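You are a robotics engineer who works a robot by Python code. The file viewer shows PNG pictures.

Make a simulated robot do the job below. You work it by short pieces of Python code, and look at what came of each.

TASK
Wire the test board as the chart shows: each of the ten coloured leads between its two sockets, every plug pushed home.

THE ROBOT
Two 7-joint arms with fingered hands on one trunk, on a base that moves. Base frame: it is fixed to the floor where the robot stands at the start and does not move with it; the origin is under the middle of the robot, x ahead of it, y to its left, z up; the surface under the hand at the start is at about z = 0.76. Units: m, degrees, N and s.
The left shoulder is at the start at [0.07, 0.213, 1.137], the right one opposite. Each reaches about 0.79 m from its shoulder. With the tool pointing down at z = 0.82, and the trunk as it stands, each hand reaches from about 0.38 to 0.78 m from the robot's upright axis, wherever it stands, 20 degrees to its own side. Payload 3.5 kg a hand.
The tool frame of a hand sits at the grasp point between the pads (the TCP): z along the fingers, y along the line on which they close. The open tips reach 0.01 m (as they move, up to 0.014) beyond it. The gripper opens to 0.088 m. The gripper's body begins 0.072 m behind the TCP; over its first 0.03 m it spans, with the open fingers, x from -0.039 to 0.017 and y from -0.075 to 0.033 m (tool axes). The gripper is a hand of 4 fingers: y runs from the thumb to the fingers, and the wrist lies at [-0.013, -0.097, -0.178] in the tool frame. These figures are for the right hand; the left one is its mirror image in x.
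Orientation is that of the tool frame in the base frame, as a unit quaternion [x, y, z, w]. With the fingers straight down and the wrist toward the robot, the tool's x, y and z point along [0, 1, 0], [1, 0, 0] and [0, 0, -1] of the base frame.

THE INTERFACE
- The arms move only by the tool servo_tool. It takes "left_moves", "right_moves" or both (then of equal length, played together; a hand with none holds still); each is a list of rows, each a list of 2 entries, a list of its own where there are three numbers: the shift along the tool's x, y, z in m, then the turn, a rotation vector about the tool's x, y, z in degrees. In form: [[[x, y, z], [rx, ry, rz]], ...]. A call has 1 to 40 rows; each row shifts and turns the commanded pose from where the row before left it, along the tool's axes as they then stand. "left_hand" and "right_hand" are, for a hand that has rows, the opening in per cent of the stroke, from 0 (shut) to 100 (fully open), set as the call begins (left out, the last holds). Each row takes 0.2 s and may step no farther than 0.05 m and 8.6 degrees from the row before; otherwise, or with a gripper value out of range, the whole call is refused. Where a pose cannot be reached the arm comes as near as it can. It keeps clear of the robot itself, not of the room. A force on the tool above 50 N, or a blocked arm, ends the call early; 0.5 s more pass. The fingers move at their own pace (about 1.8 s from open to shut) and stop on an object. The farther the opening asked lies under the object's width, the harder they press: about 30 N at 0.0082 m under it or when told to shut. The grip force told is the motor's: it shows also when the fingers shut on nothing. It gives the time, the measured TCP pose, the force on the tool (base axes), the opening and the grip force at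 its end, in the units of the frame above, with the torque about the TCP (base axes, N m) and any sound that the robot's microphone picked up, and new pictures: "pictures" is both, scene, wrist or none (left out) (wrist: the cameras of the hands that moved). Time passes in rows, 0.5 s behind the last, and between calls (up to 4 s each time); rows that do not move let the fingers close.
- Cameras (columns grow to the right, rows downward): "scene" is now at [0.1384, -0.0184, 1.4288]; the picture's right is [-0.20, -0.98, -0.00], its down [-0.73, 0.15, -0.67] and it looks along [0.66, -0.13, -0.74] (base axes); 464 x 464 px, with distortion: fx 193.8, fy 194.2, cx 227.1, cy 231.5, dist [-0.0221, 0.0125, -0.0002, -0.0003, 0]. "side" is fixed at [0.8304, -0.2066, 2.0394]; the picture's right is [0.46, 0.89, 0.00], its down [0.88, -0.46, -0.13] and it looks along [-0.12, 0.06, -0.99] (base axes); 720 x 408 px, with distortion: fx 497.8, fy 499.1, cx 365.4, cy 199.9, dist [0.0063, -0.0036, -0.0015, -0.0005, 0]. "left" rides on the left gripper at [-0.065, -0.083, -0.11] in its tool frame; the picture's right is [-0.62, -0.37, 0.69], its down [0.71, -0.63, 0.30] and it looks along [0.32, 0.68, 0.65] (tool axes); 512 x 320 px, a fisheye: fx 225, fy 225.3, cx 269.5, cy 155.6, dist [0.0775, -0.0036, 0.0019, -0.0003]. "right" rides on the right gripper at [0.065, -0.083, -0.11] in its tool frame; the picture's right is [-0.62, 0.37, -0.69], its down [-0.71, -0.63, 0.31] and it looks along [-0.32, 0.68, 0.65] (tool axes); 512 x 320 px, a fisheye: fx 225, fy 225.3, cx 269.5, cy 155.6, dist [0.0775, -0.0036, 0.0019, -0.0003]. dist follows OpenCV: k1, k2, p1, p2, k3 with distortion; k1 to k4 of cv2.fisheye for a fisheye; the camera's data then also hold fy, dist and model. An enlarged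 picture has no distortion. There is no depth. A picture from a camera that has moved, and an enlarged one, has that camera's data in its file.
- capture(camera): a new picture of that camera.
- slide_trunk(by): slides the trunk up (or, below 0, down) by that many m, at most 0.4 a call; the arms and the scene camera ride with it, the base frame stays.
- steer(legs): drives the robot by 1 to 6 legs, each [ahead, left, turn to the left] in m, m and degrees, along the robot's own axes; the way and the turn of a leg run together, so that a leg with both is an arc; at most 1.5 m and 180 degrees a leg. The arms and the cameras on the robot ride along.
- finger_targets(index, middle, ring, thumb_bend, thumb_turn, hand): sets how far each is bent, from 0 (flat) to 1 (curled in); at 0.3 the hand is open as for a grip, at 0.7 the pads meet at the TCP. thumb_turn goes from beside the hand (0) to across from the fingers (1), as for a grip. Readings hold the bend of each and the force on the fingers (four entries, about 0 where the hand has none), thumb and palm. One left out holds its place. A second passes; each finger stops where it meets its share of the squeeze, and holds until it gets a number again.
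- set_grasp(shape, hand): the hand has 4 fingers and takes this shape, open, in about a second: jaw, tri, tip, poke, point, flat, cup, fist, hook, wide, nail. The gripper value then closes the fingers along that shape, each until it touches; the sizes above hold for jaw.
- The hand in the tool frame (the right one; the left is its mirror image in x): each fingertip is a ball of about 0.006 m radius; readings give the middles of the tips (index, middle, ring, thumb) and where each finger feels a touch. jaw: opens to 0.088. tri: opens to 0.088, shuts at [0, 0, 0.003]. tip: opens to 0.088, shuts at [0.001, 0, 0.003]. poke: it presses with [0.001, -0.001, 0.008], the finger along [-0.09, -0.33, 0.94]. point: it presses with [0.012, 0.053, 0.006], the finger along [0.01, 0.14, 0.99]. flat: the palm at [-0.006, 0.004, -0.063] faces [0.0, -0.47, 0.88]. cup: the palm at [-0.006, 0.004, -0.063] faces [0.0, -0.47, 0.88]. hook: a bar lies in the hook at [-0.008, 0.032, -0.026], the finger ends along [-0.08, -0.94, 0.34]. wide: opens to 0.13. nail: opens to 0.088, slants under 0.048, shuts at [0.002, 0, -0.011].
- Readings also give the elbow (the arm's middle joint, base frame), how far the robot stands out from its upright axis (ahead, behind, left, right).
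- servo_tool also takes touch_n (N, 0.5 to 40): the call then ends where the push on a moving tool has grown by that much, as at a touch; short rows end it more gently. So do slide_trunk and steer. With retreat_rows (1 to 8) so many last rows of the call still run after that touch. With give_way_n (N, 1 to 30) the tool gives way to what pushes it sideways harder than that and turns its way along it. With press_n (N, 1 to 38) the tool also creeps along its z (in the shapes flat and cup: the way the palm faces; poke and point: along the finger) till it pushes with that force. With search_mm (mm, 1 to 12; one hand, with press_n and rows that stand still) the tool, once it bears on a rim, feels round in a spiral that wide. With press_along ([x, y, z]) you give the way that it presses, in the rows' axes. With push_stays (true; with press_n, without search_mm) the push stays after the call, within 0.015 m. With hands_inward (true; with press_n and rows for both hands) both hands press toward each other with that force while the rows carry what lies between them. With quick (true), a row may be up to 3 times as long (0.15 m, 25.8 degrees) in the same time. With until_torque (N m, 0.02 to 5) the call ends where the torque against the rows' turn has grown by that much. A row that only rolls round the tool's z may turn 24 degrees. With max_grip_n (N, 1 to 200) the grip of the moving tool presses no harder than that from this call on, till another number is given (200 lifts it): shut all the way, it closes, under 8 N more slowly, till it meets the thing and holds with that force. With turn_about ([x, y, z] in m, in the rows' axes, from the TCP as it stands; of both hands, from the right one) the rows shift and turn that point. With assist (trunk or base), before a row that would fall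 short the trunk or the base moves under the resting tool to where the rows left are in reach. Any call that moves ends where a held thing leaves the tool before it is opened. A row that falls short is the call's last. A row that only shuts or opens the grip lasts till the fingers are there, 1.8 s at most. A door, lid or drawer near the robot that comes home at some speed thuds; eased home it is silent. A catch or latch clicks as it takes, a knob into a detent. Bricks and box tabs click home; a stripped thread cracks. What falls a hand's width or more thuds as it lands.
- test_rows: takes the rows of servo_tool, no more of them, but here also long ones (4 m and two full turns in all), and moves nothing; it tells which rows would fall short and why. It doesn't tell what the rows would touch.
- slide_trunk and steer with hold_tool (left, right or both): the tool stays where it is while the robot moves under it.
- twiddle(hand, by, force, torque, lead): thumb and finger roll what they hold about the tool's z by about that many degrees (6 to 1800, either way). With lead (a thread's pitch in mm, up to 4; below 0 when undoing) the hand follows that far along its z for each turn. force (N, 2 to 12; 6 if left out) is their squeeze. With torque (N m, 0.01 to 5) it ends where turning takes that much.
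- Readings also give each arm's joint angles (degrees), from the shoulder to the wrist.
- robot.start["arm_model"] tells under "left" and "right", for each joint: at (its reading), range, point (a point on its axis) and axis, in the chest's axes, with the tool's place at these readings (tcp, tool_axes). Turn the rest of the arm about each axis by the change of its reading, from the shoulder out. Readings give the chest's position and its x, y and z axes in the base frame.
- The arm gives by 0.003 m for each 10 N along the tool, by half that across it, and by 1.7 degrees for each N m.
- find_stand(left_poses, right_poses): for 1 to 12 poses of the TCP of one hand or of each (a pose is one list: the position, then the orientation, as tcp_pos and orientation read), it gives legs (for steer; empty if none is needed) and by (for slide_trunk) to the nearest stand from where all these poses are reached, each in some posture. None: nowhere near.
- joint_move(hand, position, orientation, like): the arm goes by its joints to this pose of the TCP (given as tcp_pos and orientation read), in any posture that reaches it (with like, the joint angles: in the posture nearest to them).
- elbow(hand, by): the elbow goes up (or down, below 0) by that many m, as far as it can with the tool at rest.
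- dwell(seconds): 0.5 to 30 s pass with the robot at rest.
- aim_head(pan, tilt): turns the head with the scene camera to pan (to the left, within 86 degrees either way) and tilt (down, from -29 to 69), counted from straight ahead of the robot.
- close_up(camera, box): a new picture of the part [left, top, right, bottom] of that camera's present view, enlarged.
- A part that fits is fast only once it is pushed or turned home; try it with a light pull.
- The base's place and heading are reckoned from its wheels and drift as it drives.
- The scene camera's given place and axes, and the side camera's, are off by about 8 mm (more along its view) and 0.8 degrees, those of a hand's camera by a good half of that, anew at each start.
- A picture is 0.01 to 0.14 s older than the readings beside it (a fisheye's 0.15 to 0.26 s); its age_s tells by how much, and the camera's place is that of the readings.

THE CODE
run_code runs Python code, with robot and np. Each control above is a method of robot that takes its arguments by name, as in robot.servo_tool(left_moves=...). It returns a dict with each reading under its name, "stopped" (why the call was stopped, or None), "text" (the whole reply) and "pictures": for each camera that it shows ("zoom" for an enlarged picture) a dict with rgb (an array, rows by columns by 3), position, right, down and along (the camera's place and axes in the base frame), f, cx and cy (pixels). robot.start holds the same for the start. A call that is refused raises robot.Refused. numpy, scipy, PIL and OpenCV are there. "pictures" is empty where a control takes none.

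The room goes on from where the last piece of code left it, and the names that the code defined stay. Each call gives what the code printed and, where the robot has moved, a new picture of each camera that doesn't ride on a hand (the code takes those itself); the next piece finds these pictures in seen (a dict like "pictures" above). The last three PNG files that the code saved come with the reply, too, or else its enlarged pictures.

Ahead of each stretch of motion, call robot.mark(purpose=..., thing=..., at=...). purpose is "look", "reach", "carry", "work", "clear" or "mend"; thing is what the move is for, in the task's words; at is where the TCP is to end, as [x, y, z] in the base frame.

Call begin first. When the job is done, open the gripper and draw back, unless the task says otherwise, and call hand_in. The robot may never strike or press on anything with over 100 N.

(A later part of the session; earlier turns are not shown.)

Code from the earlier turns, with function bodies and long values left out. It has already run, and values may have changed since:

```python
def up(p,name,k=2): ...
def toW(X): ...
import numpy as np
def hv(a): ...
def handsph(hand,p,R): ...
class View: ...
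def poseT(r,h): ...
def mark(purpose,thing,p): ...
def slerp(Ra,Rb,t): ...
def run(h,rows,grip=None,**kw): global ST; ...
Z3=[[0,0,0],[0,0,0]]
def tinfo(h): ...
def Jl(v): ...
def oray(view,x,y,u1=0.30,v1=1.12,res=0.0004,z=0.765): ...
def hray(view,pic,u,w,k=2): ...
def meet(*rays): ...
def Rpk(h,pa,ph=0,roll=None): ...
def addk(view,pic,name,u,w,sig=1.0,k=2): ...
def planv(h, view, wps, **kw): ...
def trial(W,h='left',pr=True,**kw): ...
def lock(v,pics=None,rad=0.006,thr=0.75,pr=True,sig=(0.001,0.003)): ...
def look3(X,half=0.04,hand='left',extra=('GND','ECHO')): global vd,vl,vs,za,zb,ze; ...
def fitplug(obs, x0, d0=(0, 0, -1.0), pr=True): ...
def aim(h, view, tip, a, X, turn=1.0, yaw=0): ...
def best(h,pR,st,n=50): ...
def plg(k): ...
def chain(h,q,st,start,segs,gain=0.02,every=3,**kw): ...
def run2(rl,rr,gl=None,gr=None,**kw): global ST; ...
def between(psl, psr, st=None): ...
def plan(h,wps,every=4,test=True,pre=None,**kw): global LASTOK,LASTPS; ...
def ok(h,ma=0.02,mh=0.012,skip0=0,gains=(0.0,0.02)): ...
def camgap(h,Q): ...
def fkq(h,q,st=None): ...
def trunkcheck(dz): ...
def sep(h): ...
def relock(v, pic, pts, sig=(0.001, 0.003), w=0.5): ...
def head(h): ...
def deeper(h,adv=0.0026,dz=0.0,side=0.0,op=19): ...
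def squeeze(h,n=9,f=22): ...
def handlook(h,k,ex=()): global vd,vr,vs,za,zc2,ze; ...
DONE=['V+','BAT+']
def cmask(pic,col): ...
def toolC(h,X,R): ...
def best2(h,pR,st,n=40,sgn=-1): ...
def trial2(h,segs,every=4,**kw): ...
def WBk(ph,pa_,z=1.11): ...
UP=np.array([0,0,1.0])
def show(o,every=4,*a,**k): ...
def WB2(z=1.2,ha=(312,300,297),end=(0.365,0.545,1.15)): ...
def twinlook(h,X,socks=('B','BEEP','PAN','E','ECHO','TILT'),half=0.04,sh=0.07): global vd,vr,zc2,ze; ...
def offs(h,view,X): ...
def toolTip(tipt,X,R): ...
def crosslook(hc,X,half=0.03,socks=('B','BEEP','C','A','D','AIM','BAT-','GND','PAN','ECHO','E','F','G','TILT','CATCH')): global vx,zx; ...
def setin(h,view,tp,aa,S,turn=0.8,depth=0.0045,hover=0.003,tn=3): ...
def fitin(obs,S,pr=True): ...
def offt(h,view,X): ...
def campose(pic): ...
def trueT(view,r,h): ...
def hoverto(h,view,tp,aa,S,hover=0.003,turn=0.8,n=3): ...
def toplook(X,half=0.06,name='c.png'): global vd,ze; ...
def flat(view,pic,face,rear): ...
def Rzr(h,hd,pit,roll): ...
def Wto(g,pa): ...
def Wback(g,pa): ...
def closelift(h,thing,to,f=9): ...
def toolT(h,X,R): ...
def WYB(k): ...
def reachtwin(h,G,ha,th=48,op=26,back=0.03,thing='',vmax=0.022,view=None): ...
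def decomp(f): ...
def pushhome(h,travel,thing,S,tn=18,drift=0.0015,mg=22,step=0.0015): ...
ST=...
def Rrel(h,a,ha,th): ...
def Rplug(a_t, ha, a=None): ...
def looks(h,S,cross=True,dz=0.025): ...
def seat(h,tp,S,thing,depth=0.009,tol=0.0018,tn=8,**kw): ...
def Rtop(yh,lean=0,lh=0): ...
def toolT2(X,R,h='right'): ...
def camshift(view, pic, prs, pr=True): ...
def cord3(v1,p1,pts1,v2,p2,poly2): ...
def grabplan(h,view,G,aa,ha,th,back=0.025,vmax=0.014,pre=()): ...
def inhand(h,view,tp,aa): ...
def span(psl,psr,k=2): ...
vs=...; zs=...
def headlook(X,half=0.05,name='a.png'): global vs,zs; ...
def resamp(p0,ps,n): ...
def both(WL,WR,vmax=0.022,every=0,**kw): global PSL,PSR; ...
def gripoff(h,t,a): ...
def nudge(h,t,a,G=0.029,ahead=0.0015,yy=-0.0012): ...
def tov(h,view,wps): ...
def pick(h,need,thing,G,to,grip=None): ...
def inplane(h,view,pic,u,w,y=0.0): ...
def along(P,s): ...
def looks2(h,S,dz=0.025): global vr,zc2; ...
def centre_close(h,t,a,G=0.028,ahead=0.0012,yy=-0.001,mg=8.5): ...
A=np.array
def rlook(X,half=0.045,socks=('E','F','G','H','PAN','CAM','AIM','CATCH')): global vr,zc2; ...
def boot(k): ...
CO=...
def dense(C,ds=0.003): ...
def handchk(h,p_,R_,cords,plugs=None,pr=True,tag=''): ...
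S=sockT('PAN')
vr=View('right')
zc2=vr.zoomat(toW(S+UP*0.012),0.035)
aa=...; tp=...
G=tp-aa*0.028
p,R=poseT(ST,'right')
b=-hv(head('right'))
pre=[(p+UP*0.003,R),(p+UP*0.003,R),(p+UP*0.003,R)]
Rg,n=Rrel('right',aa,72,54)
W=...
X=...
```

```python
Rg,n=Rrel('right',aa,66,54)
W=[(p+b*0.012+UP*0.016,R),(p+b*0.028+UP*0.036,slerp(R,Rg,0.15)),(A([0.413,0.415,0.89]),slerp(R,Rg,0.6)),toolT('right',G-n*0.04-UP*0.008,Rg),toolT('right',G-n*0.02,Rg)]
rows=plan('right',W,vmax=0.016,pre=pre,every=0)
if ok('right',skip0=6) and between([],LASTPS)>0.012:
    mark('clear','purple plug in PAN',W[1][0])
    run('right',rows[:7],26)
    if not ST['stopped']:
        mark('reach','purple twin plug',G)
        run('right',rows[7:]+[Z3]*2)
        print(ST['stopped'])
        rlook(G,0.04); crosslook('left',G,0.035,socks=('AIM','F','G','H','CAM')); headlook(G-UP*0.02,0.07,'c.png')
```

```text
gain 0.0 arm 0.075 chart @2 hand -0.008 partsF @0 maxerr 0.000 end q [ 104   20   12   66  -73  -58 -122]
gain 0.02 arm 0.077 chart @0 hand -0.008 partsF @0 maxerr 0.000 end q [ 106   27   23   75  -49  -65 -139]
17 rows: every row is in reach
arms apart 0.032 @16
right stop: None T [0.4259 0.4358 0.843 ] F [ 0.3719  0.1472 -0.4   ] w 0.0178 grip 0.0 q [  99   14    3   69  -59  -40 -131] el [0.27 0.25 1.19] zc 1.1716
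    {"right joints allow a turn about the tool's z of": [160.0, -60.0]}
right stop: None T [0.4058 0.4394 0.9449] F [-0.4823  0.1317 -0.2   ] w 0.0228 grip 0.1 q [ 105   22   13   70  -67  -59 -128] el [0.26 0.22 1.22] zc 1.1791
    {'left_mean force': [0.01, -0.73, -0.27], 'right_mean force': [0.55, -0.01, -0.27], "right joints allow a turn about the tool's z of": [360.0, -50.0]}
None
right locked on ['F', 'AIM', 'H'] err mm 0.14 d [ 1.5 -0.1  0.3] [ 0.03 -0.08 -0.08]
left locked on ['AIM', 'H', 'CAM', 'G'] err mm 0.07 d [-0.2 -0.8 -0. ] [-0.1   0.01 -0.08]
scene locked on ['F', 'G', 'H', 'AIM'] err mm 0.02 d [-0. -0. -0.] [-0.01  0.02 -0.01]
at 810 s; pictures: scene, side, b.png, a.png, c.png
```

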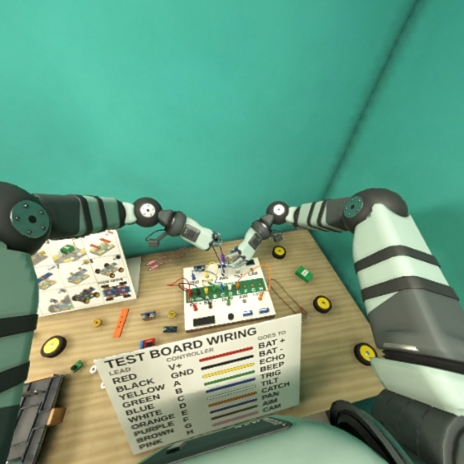

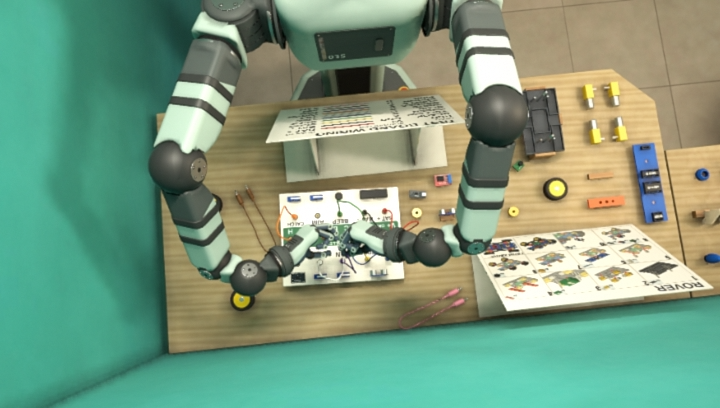

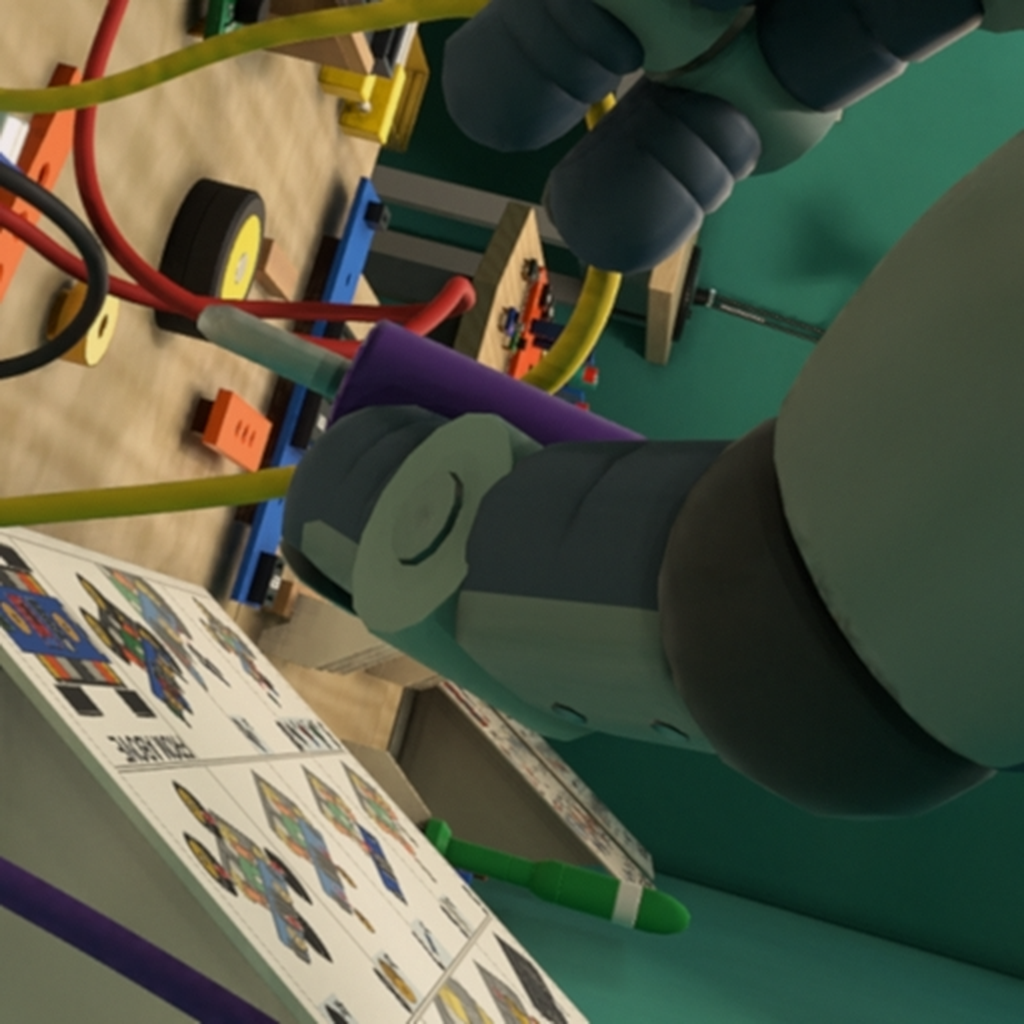

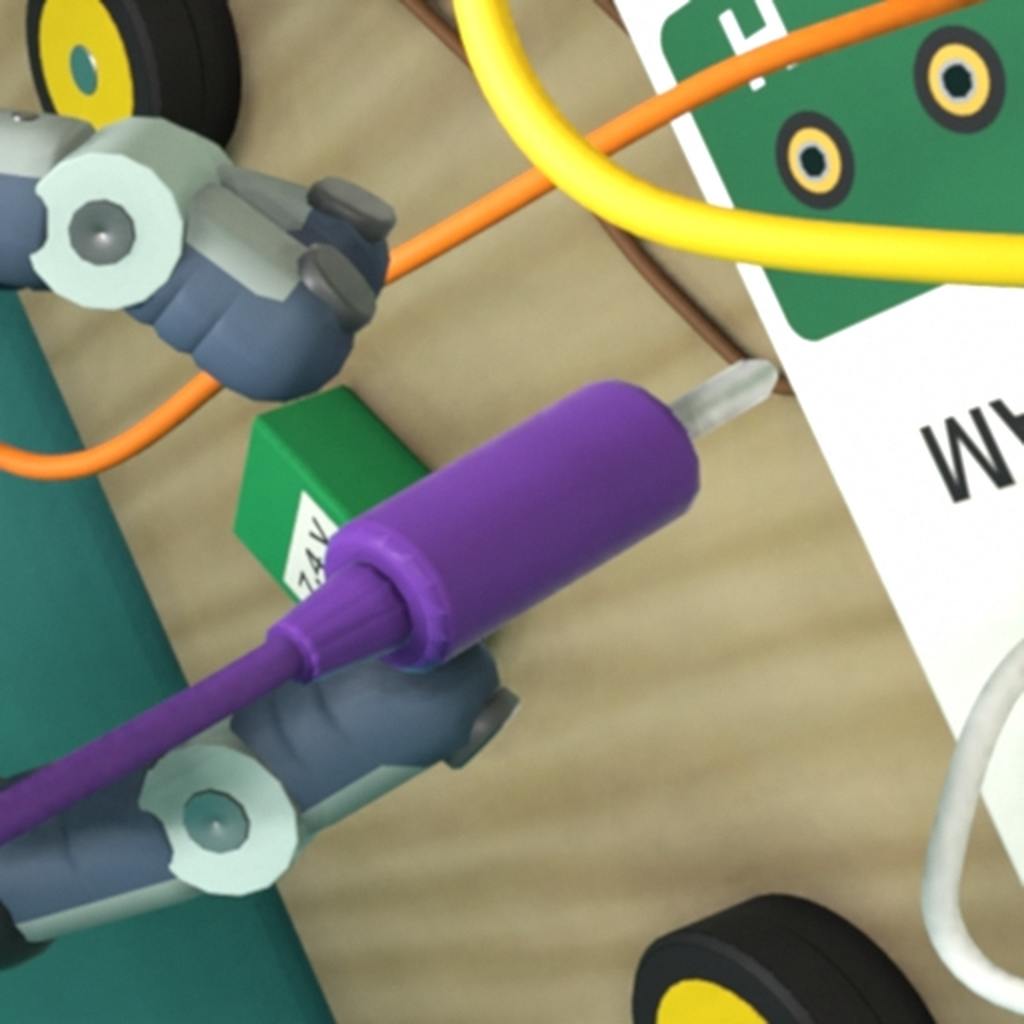

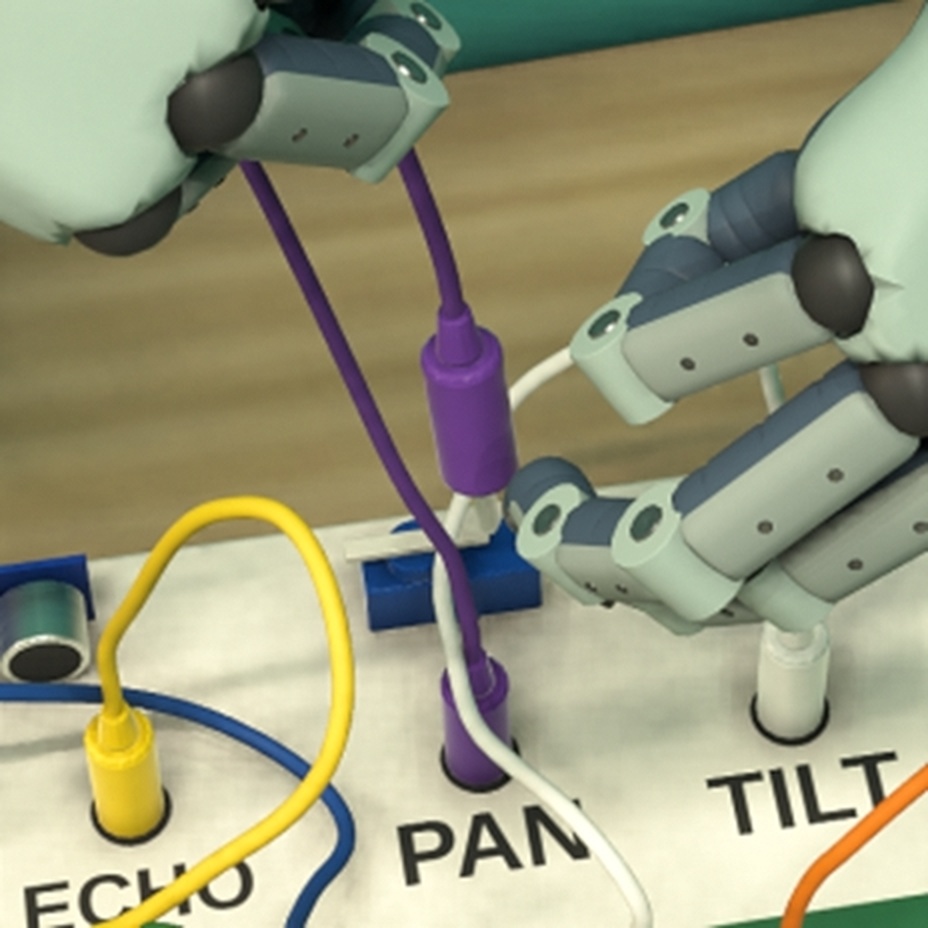

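```python
tp,aa=fitplug([(vr,zc2,'tip',199,319),(vr,zc2,'face',349,386),(vx,zx,'tip',776,368),(vx,zx,'rear',387,595),(vx,zx,'boot',294,652),(vs,zs,'rear',463,356),(vs,zs,'boot',455,316)],A([0.41,0.46,0.92]))
G=tp-aa*0.028
Rg,n=Rrel('right',aa,66,54)
rows=planv('right',vr,[toolT('right',G+n*0.0022,Rg)],every=0,vmax=0.01)
if ok('right') and between([],LASTPS)>0.008:
    run('right',rows+[Z3]*2)
    print(ST['stopped'])
    rlook(G,0.04); crosslook('left',G,0.035,socks=('AIM','F','G','H','CAM'))
```

```text
plug tip [0.4104 0.4596 0.9194] dir [-0.158 -0.051 -0.986] tilt 9.5 heading -162 max res mm 0.39
gain 0.0 arm 0.116 chart @4 hand 0.114 plugs @0 maxerr 0.000 end q [ 101   20   19   65  -66  -61 -125]
gain 0.02 arm 0.122 chart @3 hand 0.114 plugs @0 maxerr 0.000 end q [ 103   24   25   70  -52  -64 -135]
5 rows: every row is in reach
arms apart 0.020 @4
right stop: None T [0.4136 0.46   0.951 ] F [ 0.0562  0.1298 -0.2   ] w 0.0228 grip 0.0 q [ 103   20   18   67  -66  -60 -125] el [0.26 0.22 1.22] zc 1.1791
    {'left_mean force': [-0.11, 0.19, -0.22], 'right_mean force': [0.09, 0.35, -0.01], "right joints allow a turn about the tool's z of": [360.0, -60.0]}
None
right locked on ['F', 'G', 'AIM'] err mm 0.18 d [1.  0.6 0.9] [ 0.13 -0.03 -0.07]
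left locked on ['AIM', 'CAM', 'G', 'H'] err mm 0.05 d [-0.4 -0.8  0. ] [-0.1   0.   -0.07]
at 811 s; pictures: scene, side, b.png, a.png
```

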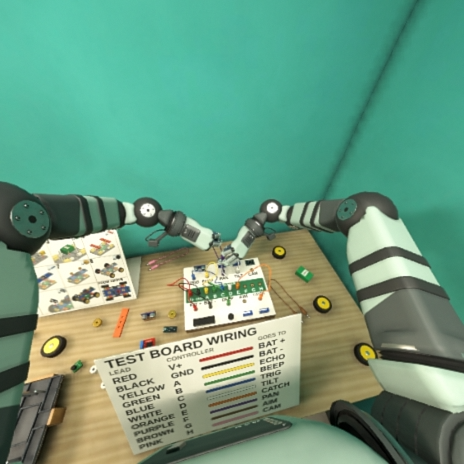

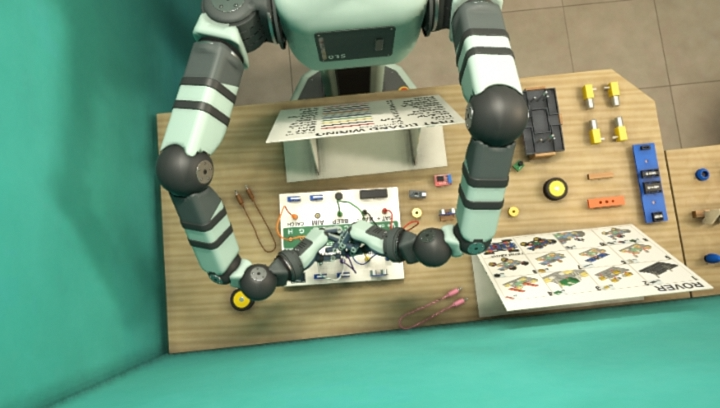

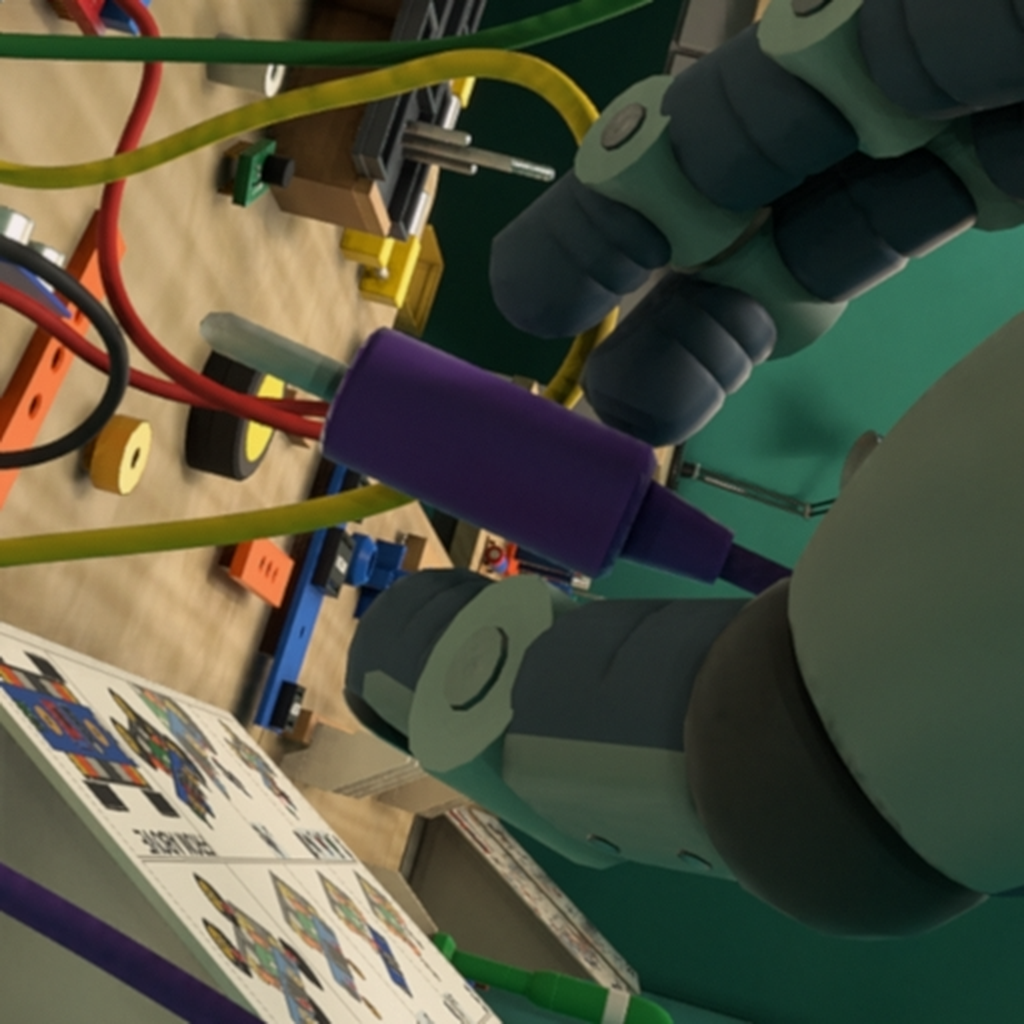

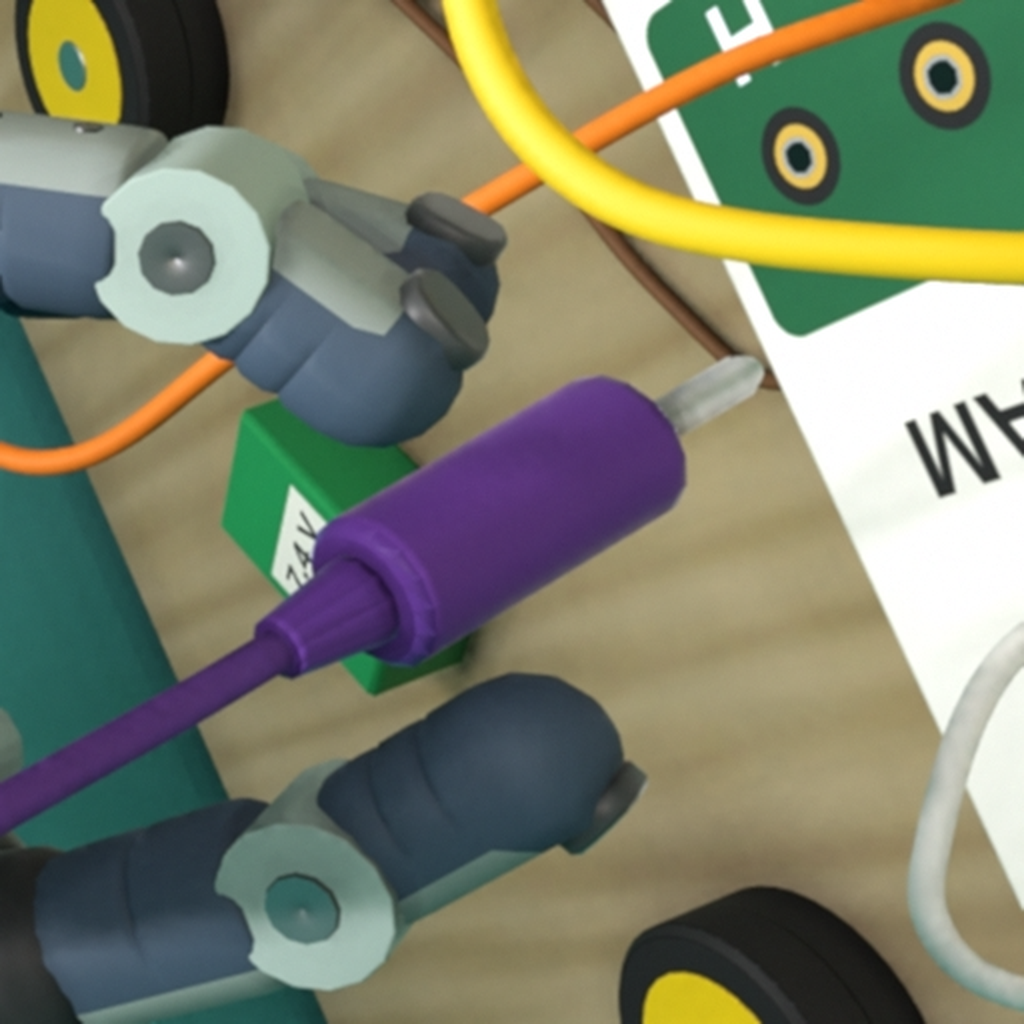

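```python
tp,aa=fitplug([(vr,zc2,'tip',201,322),(vr,zc2,'face',352,390),(vr,zc2,'rear',626,514),(vr,zc2,'boot',725,560),(vx,zx,'tip',761,364),(vx,zx,'rear',375,590),(vx,zx,'boot',282,647)],A([0.41,0.46,0.92]))
t,a,Rt=inhand('right',vr,tp,aa)
s_,f_,y_=gripoff('right',t,a)
if abs(s_-0.028)>0.0015 or abs(f_-0.0026)>0.001 or abs(y_)>0.0013:
    run('right',nudge('right',t,a,0.028,0.0026,-0.0003)+[Z3])
run('right',[Z3]*7,0,max_grip_n=8.5); tinfo('right')
rlook(G,0.04); crosslook('left',G,0.035,socks=('AIM','F','G','H','CAM'))
```

```text
plug tip [0.4103 0.4589 0.9191] dir [-0.155 -0.035 -0.987] tilt 9.1 heading -167 max res mm 0.42
in tool [ 0.0267 -0.0014  0.0178] [ 0.7994 -0.0036  0.6008] th 53.1
along 30.6 mm; tripod is ahead of the axis by 4.5, toward the fingers by 1.0
along 30.6 mm; tripod is ahead of the axis by 4.5, toward the fingers by 1.0
right stop: None T [0.4149 0.4555 0.9478] F [ 0.37   -0.3913 -0.3   ] w 0.0228 grip 0.1 q [ 103   21   18   66  -66  -61 -125] el [0.26 0.23 1.21] zc 1.1791
    {"right joints allow a turn about the tool's z of": [360.0, -60.0]}
right stop: None T [0.4151 0.4555 0.9477] F [ 0.0349 -0.6315  1.    ] w 0.0038 grip 6.0 q [ 103   21   18   66  -66  -61 -125] el [0.26 0.23 1.21] zc 1.1791
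    {'left_mean force': [-0.18, -0.16, -0.19], 'right_mean force': [0.03, 0.09, 0.25], 'right_touch': [[0.0048, 0.0016, 0.0069], [-0.0077, 0.0035, 0.0028], None, [-0.001, -0.0073, 0.004]], "right joints allow a turn about the tool's z of": [360.0, -60.0]}
  pinch [0.4162 0.4582 0.945 ] ff [1.6, 4.5, 0.1, 0.0, 5.7, 0.0] tips [0.0073, 0.0058, 0.0033] [0.0007, -0.0107, 0.0041] touch [[0.0048, 0.0016, 0.0069], [-0.0077, 0.0035, 0.0028], None, [-0.001, -0.0073, 0.004]] depth [0.0079, -0.0042, None, 0.0029]
right locked on ['F', 'G', 'AIM'] err mm 0.13 d [1.6 1.4 0.9] [ 0.18 -0.07 -0.09]
left locked on ['AIM', 'CAM', 'G', 'H'] err mm 0.05 d [-0.3 -0.7 -0. ] [-0.12  0.02 -0.08]
at 814 s; pictures: scene, side, b.png, a.png
```

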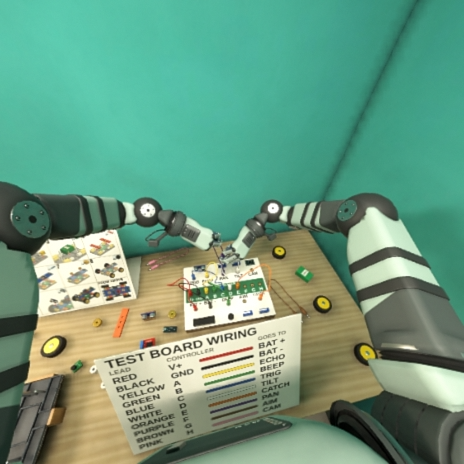

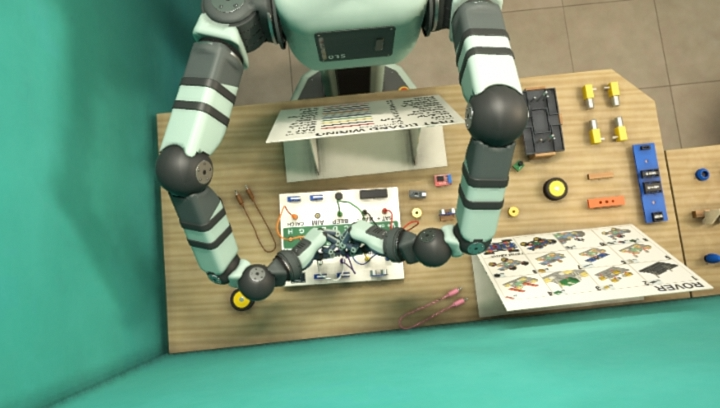

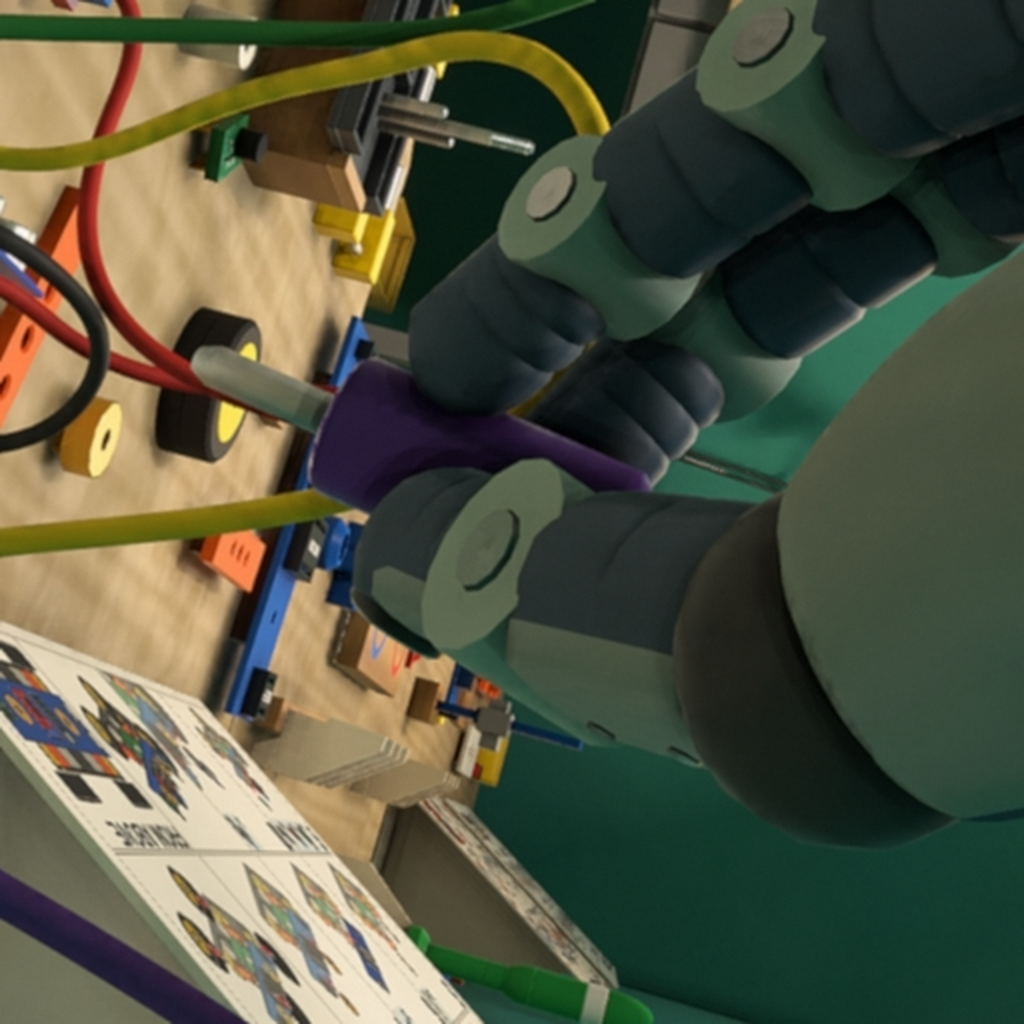

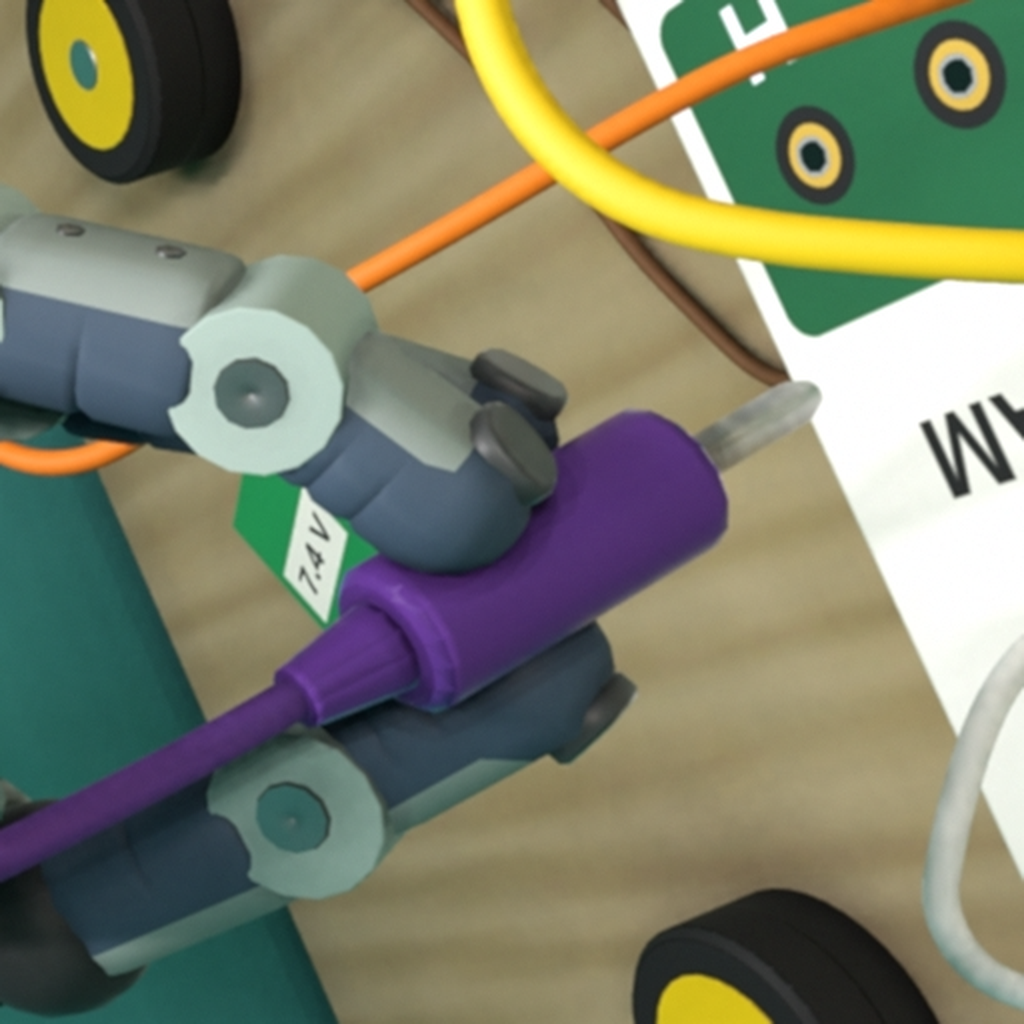

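```python
tp2,aa2=fitplug([(vr,zc2,'tip',193,357),(vr,zc2,'face',339,426),(vx,zx,'tip',819,391),(vx,zx,'rear',398,634),(vx,zx,'boot',300,697)],A([0.41,0.46,0.92]))
t2,a2,Rt=inhand('right',vr,tp2,aa2); gripoff('right',t2,a2)
print('old plug'); t3,a3,_=inhand('right',vr,tp,aa); gripoff('right',t3,a3)
```

```text
plug tip [0.4136 0.4622 0.9191] dir [-0.161  0.073 -0.984] tilt 10.2 heading 155 max res mm 0.39
in tool [ 0.0203 -0.0016  0.022 ] [0.737  0.0427 0.6746] th 47.6
along 28.1 mm; tripod is ahead of the axis by -0.1, toward the fingers by 2.5
old plug
in tool [0.0234 0.0001 0.019 ] [ 0.7994 -0.0062  0.6007] th 53.1
along 28.7 mm; tripod is ahead of the axis by 1.5, toward the fingers by -0.6
at 814 s; pictures: none, as the robot has not moved
```

```python
mark('mend','purple twin plug, grip anew',G)
run('right',[Z3]*2+nudge('right',t3,a3,0.028,0.0038,-0.0003)+[Z3]*3,24)
rlook(G,0.04); crosslook('left',G,0.035,socks=('AIM','F','G','H','CAM'))
```

```text
along 28.7 mm; tripod is ahead of the axis by 1.5, toward the fingers by -0.6
right stop: None T [0.4145 0.4586 0.9471] F [ 0.2964 -0.2053  0.6   ] w 0.022 grip 0.1 q [ 102   20   18   66  -66  -61 -125] el [0.26 0.23 1.21] zc 1.1791
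    {'left_mean force': [-0.18, 0.05, -0.25], 'right_mean force': [0.03, -0.16, -0.05], "right joints allow a turn about the tool's z of": [360.0, -60.0]}
right locked on ['F', 'G', 'AIM'] err mm 0.10 d [1.3 1.3 0.5] [ 0.13 -0.07 -0.08]
left locked on ['AIM', 'CAM', 'G', 'H'] err mm 0.06 d [-0.3 -0.7  0. ] [-0.13  0.02 -0.08]
at 817 s; pictures: scene, side, b.png, a.png
```

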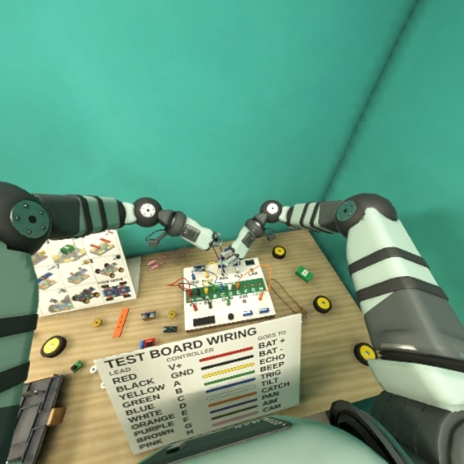

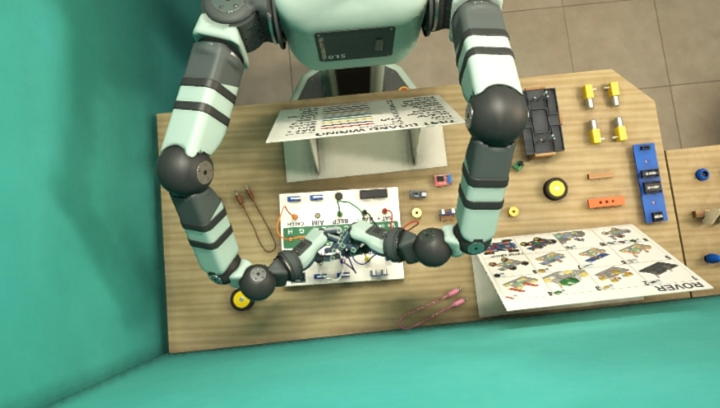

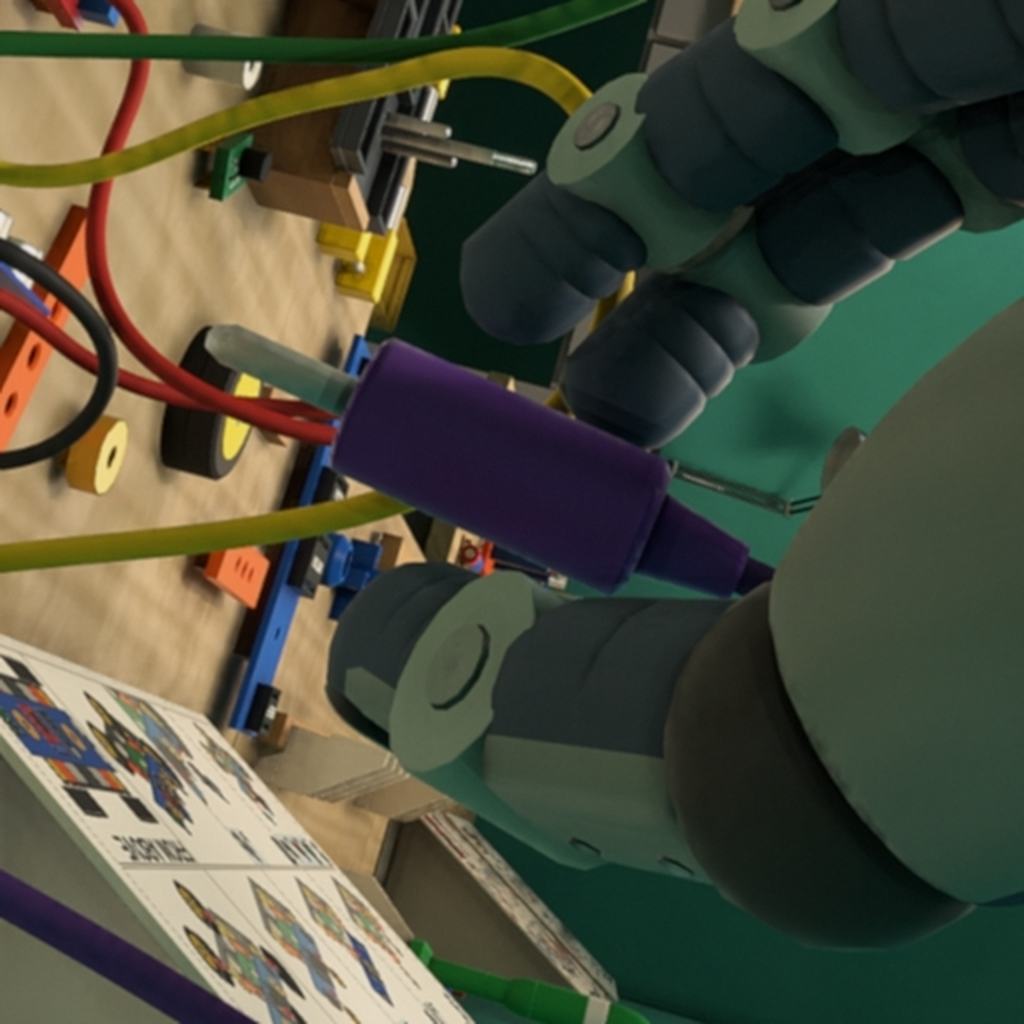

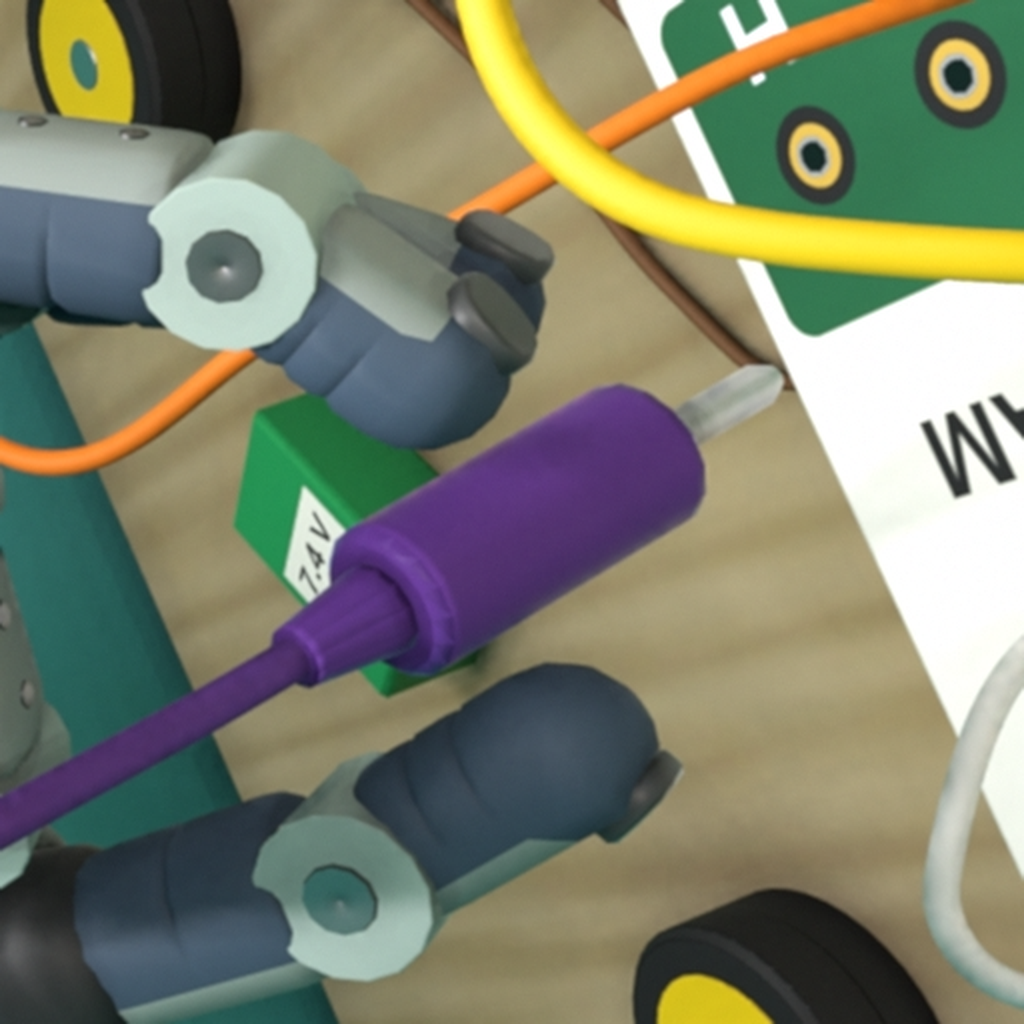

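```python
tp,aa=fitplug([(vr,zc2,'tip',206,335),(vr,zc2,'face',362,403),(vr,zc2,'rear',641,528),(vr,zc2,'boot',742,574),(vx,zx,'tip',781,373),(vx,zx,'rear',393,599),(vx,zx,'boot',300,656)],A([0.41,0.46,0.92]))
t,a,Rt=inhand('right',vr,tp,aa)
s_,f_,y_=gripoff('right',t,a)
if 0.0022<f_<0.0048 and abs(y_)<0.002 and abs(s_-0.028)<0.002:
    run('right',[Z3]*7,0,max_grip_n=8.5); tinfo('right')
    rlook(G,0.04); crosslook('left',G,0.035,socks=('AIM','F','G','H','CAM'))
```

```text
plug tip [0.4112 0.46   0.9199] dir [-0.149 -0.048 -0.988] tilt 9.0 heading -162 max res mm 0.84
in tool [0.0221 0.0002 0.018 ] [ 0.8054 -0.0136  0.5925] th 53.7
along 27.1 mm; tripod is ahead of the axis by 1.3, toward the fingers by -0.9
at 817 s; pictures: none, as the robot has not moved
```

```python
headlook(G,0.035,'c.png')
```

```text
scene locked on ['F', 'G', 'H', 'AIM'] err mm 0.04 d [ 0.  -0.1 -0. ] [-0.01  0.    0.  ]
at 817 s; pictures: c.png
```

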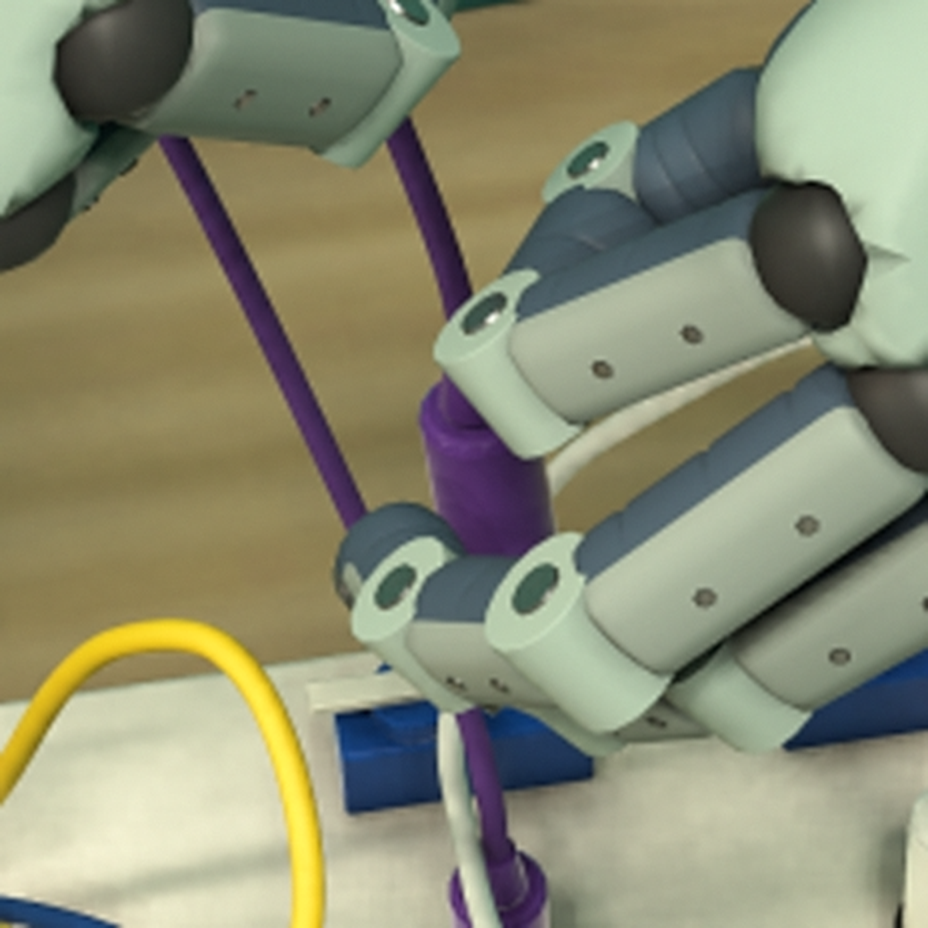

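```python
tp,aa=fitplug([(vr,zc2,'tip',206,335),(vr,zc2,'face',362,403),(vr,zc2,'rear',641,528),(vr,zc2,'boot',742,574),(vx,zx,'tip',781,373),(vx,zx,'rear',393,599),(vx,zx,'boot',300,656),(vs,zs,'rear',479,412),(vs,zs,'rear',479,412)],A([0.41,0.46,0.92]))
t,a,Rt=inhand('right',vr,tp,aa)
s_,f_,y_=gripoff('right',t,a)
if 0.0022<f_<0.0048 and abs(y_)<0.002 and abs(s_-0.028)<0.002:
    run('right',[Z3]*7,0,max_grip_n=8.5); tinfo('right')
    rlook(G,0.04); crosslook('left',G,0.035,socks=('AIM','F','G','H','CAM'))
```

```text
plug tip [0.4112 0.46   0.9199] dir [-0.15  -0.048 -0.988] tilt 9.1 heading -162 max res mm 0.82
in tool [0.0221 0.0002 0.018 ] [ 0.8056 -0.0129  0.5923] th 53.7
along 27.1 mm; tripod is ahead of the axis by 1.2, toward the fingers by -0.9
at 817 s; pictures: none, as the robot has not moved
```

```python
run('right',nudge('right',t,a,0.028,0.0032,-0.0003)+[Z3])
run('right',[Z3]*7,0,max_grip_n=8.5); tinfo('right')
rlook(G,0.04); crosslook('left',G,0.035,socks=('AIM','F','G','H','CAM'))
```

```text
along 27.1 mm; tripod is ahead of the axis by 1.2, toward the fingers by -0.9
right stop: None T [0.4151 0.4608 0.9464] F [ 1.0577 -0.2266 -0.3   ] w 0.022 grip 0.0 q [ 102   20   18   66  -66  -61 -125] el [0.26 0.22 1.21] zc 1.1791
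    {"right joints allow a turn about the tool's z of": [360.0, -60.0]}
right stop: None T [0.415  0.4607 0.9465] F [-0.8524  0.5229  0.7   ] w 0.0069 grip 8.9 q [ 102   20   18   66  -66  -61 -125] el [0.26 0.22 1.21] zc 1.1791
    {'left_mean force': [-0.22, -0.03, -0.25], 'right_mean force': [-0.07, 0.04, 0.26], 'right_touch': [[0.0071, 0.005, 0.0033], [-0.0059, 0.0053, 0.0005], None, [0.0, -0.0059, 0.0022]], "right joints allow a turn about the tool's z of": [360.0, -60.0]}
  pinch [0.4162 0.4634 0.9438] ff [4.2, 3.2, 0.0, 0.1, 7.4, 0.1] tips [0.0081, 0.0081, 0.0029] [0.001, -0.0091, 0.0028] touch [[0.0071, 0.005, 0.0033], [-0.0059, 0.0053, 0.0005], None, [0.0, -0.0059, 0.0022]] depth [0.0067, -0.0047, None, 0.0022]
right locked on ['F', 'G', 'AIM'] err mm 0.15 d [1.4 1.  0.9] [ 0.16 -0.05 -0.08]
left locked on ['AIM', 'G', 'CAM', 'H'] err mm 0.04 d [-0.3 -0.8 -0. ] [-0.13  0.02 -0.08]
at 820 s; pictures: scene, side, b.png, a.png
```

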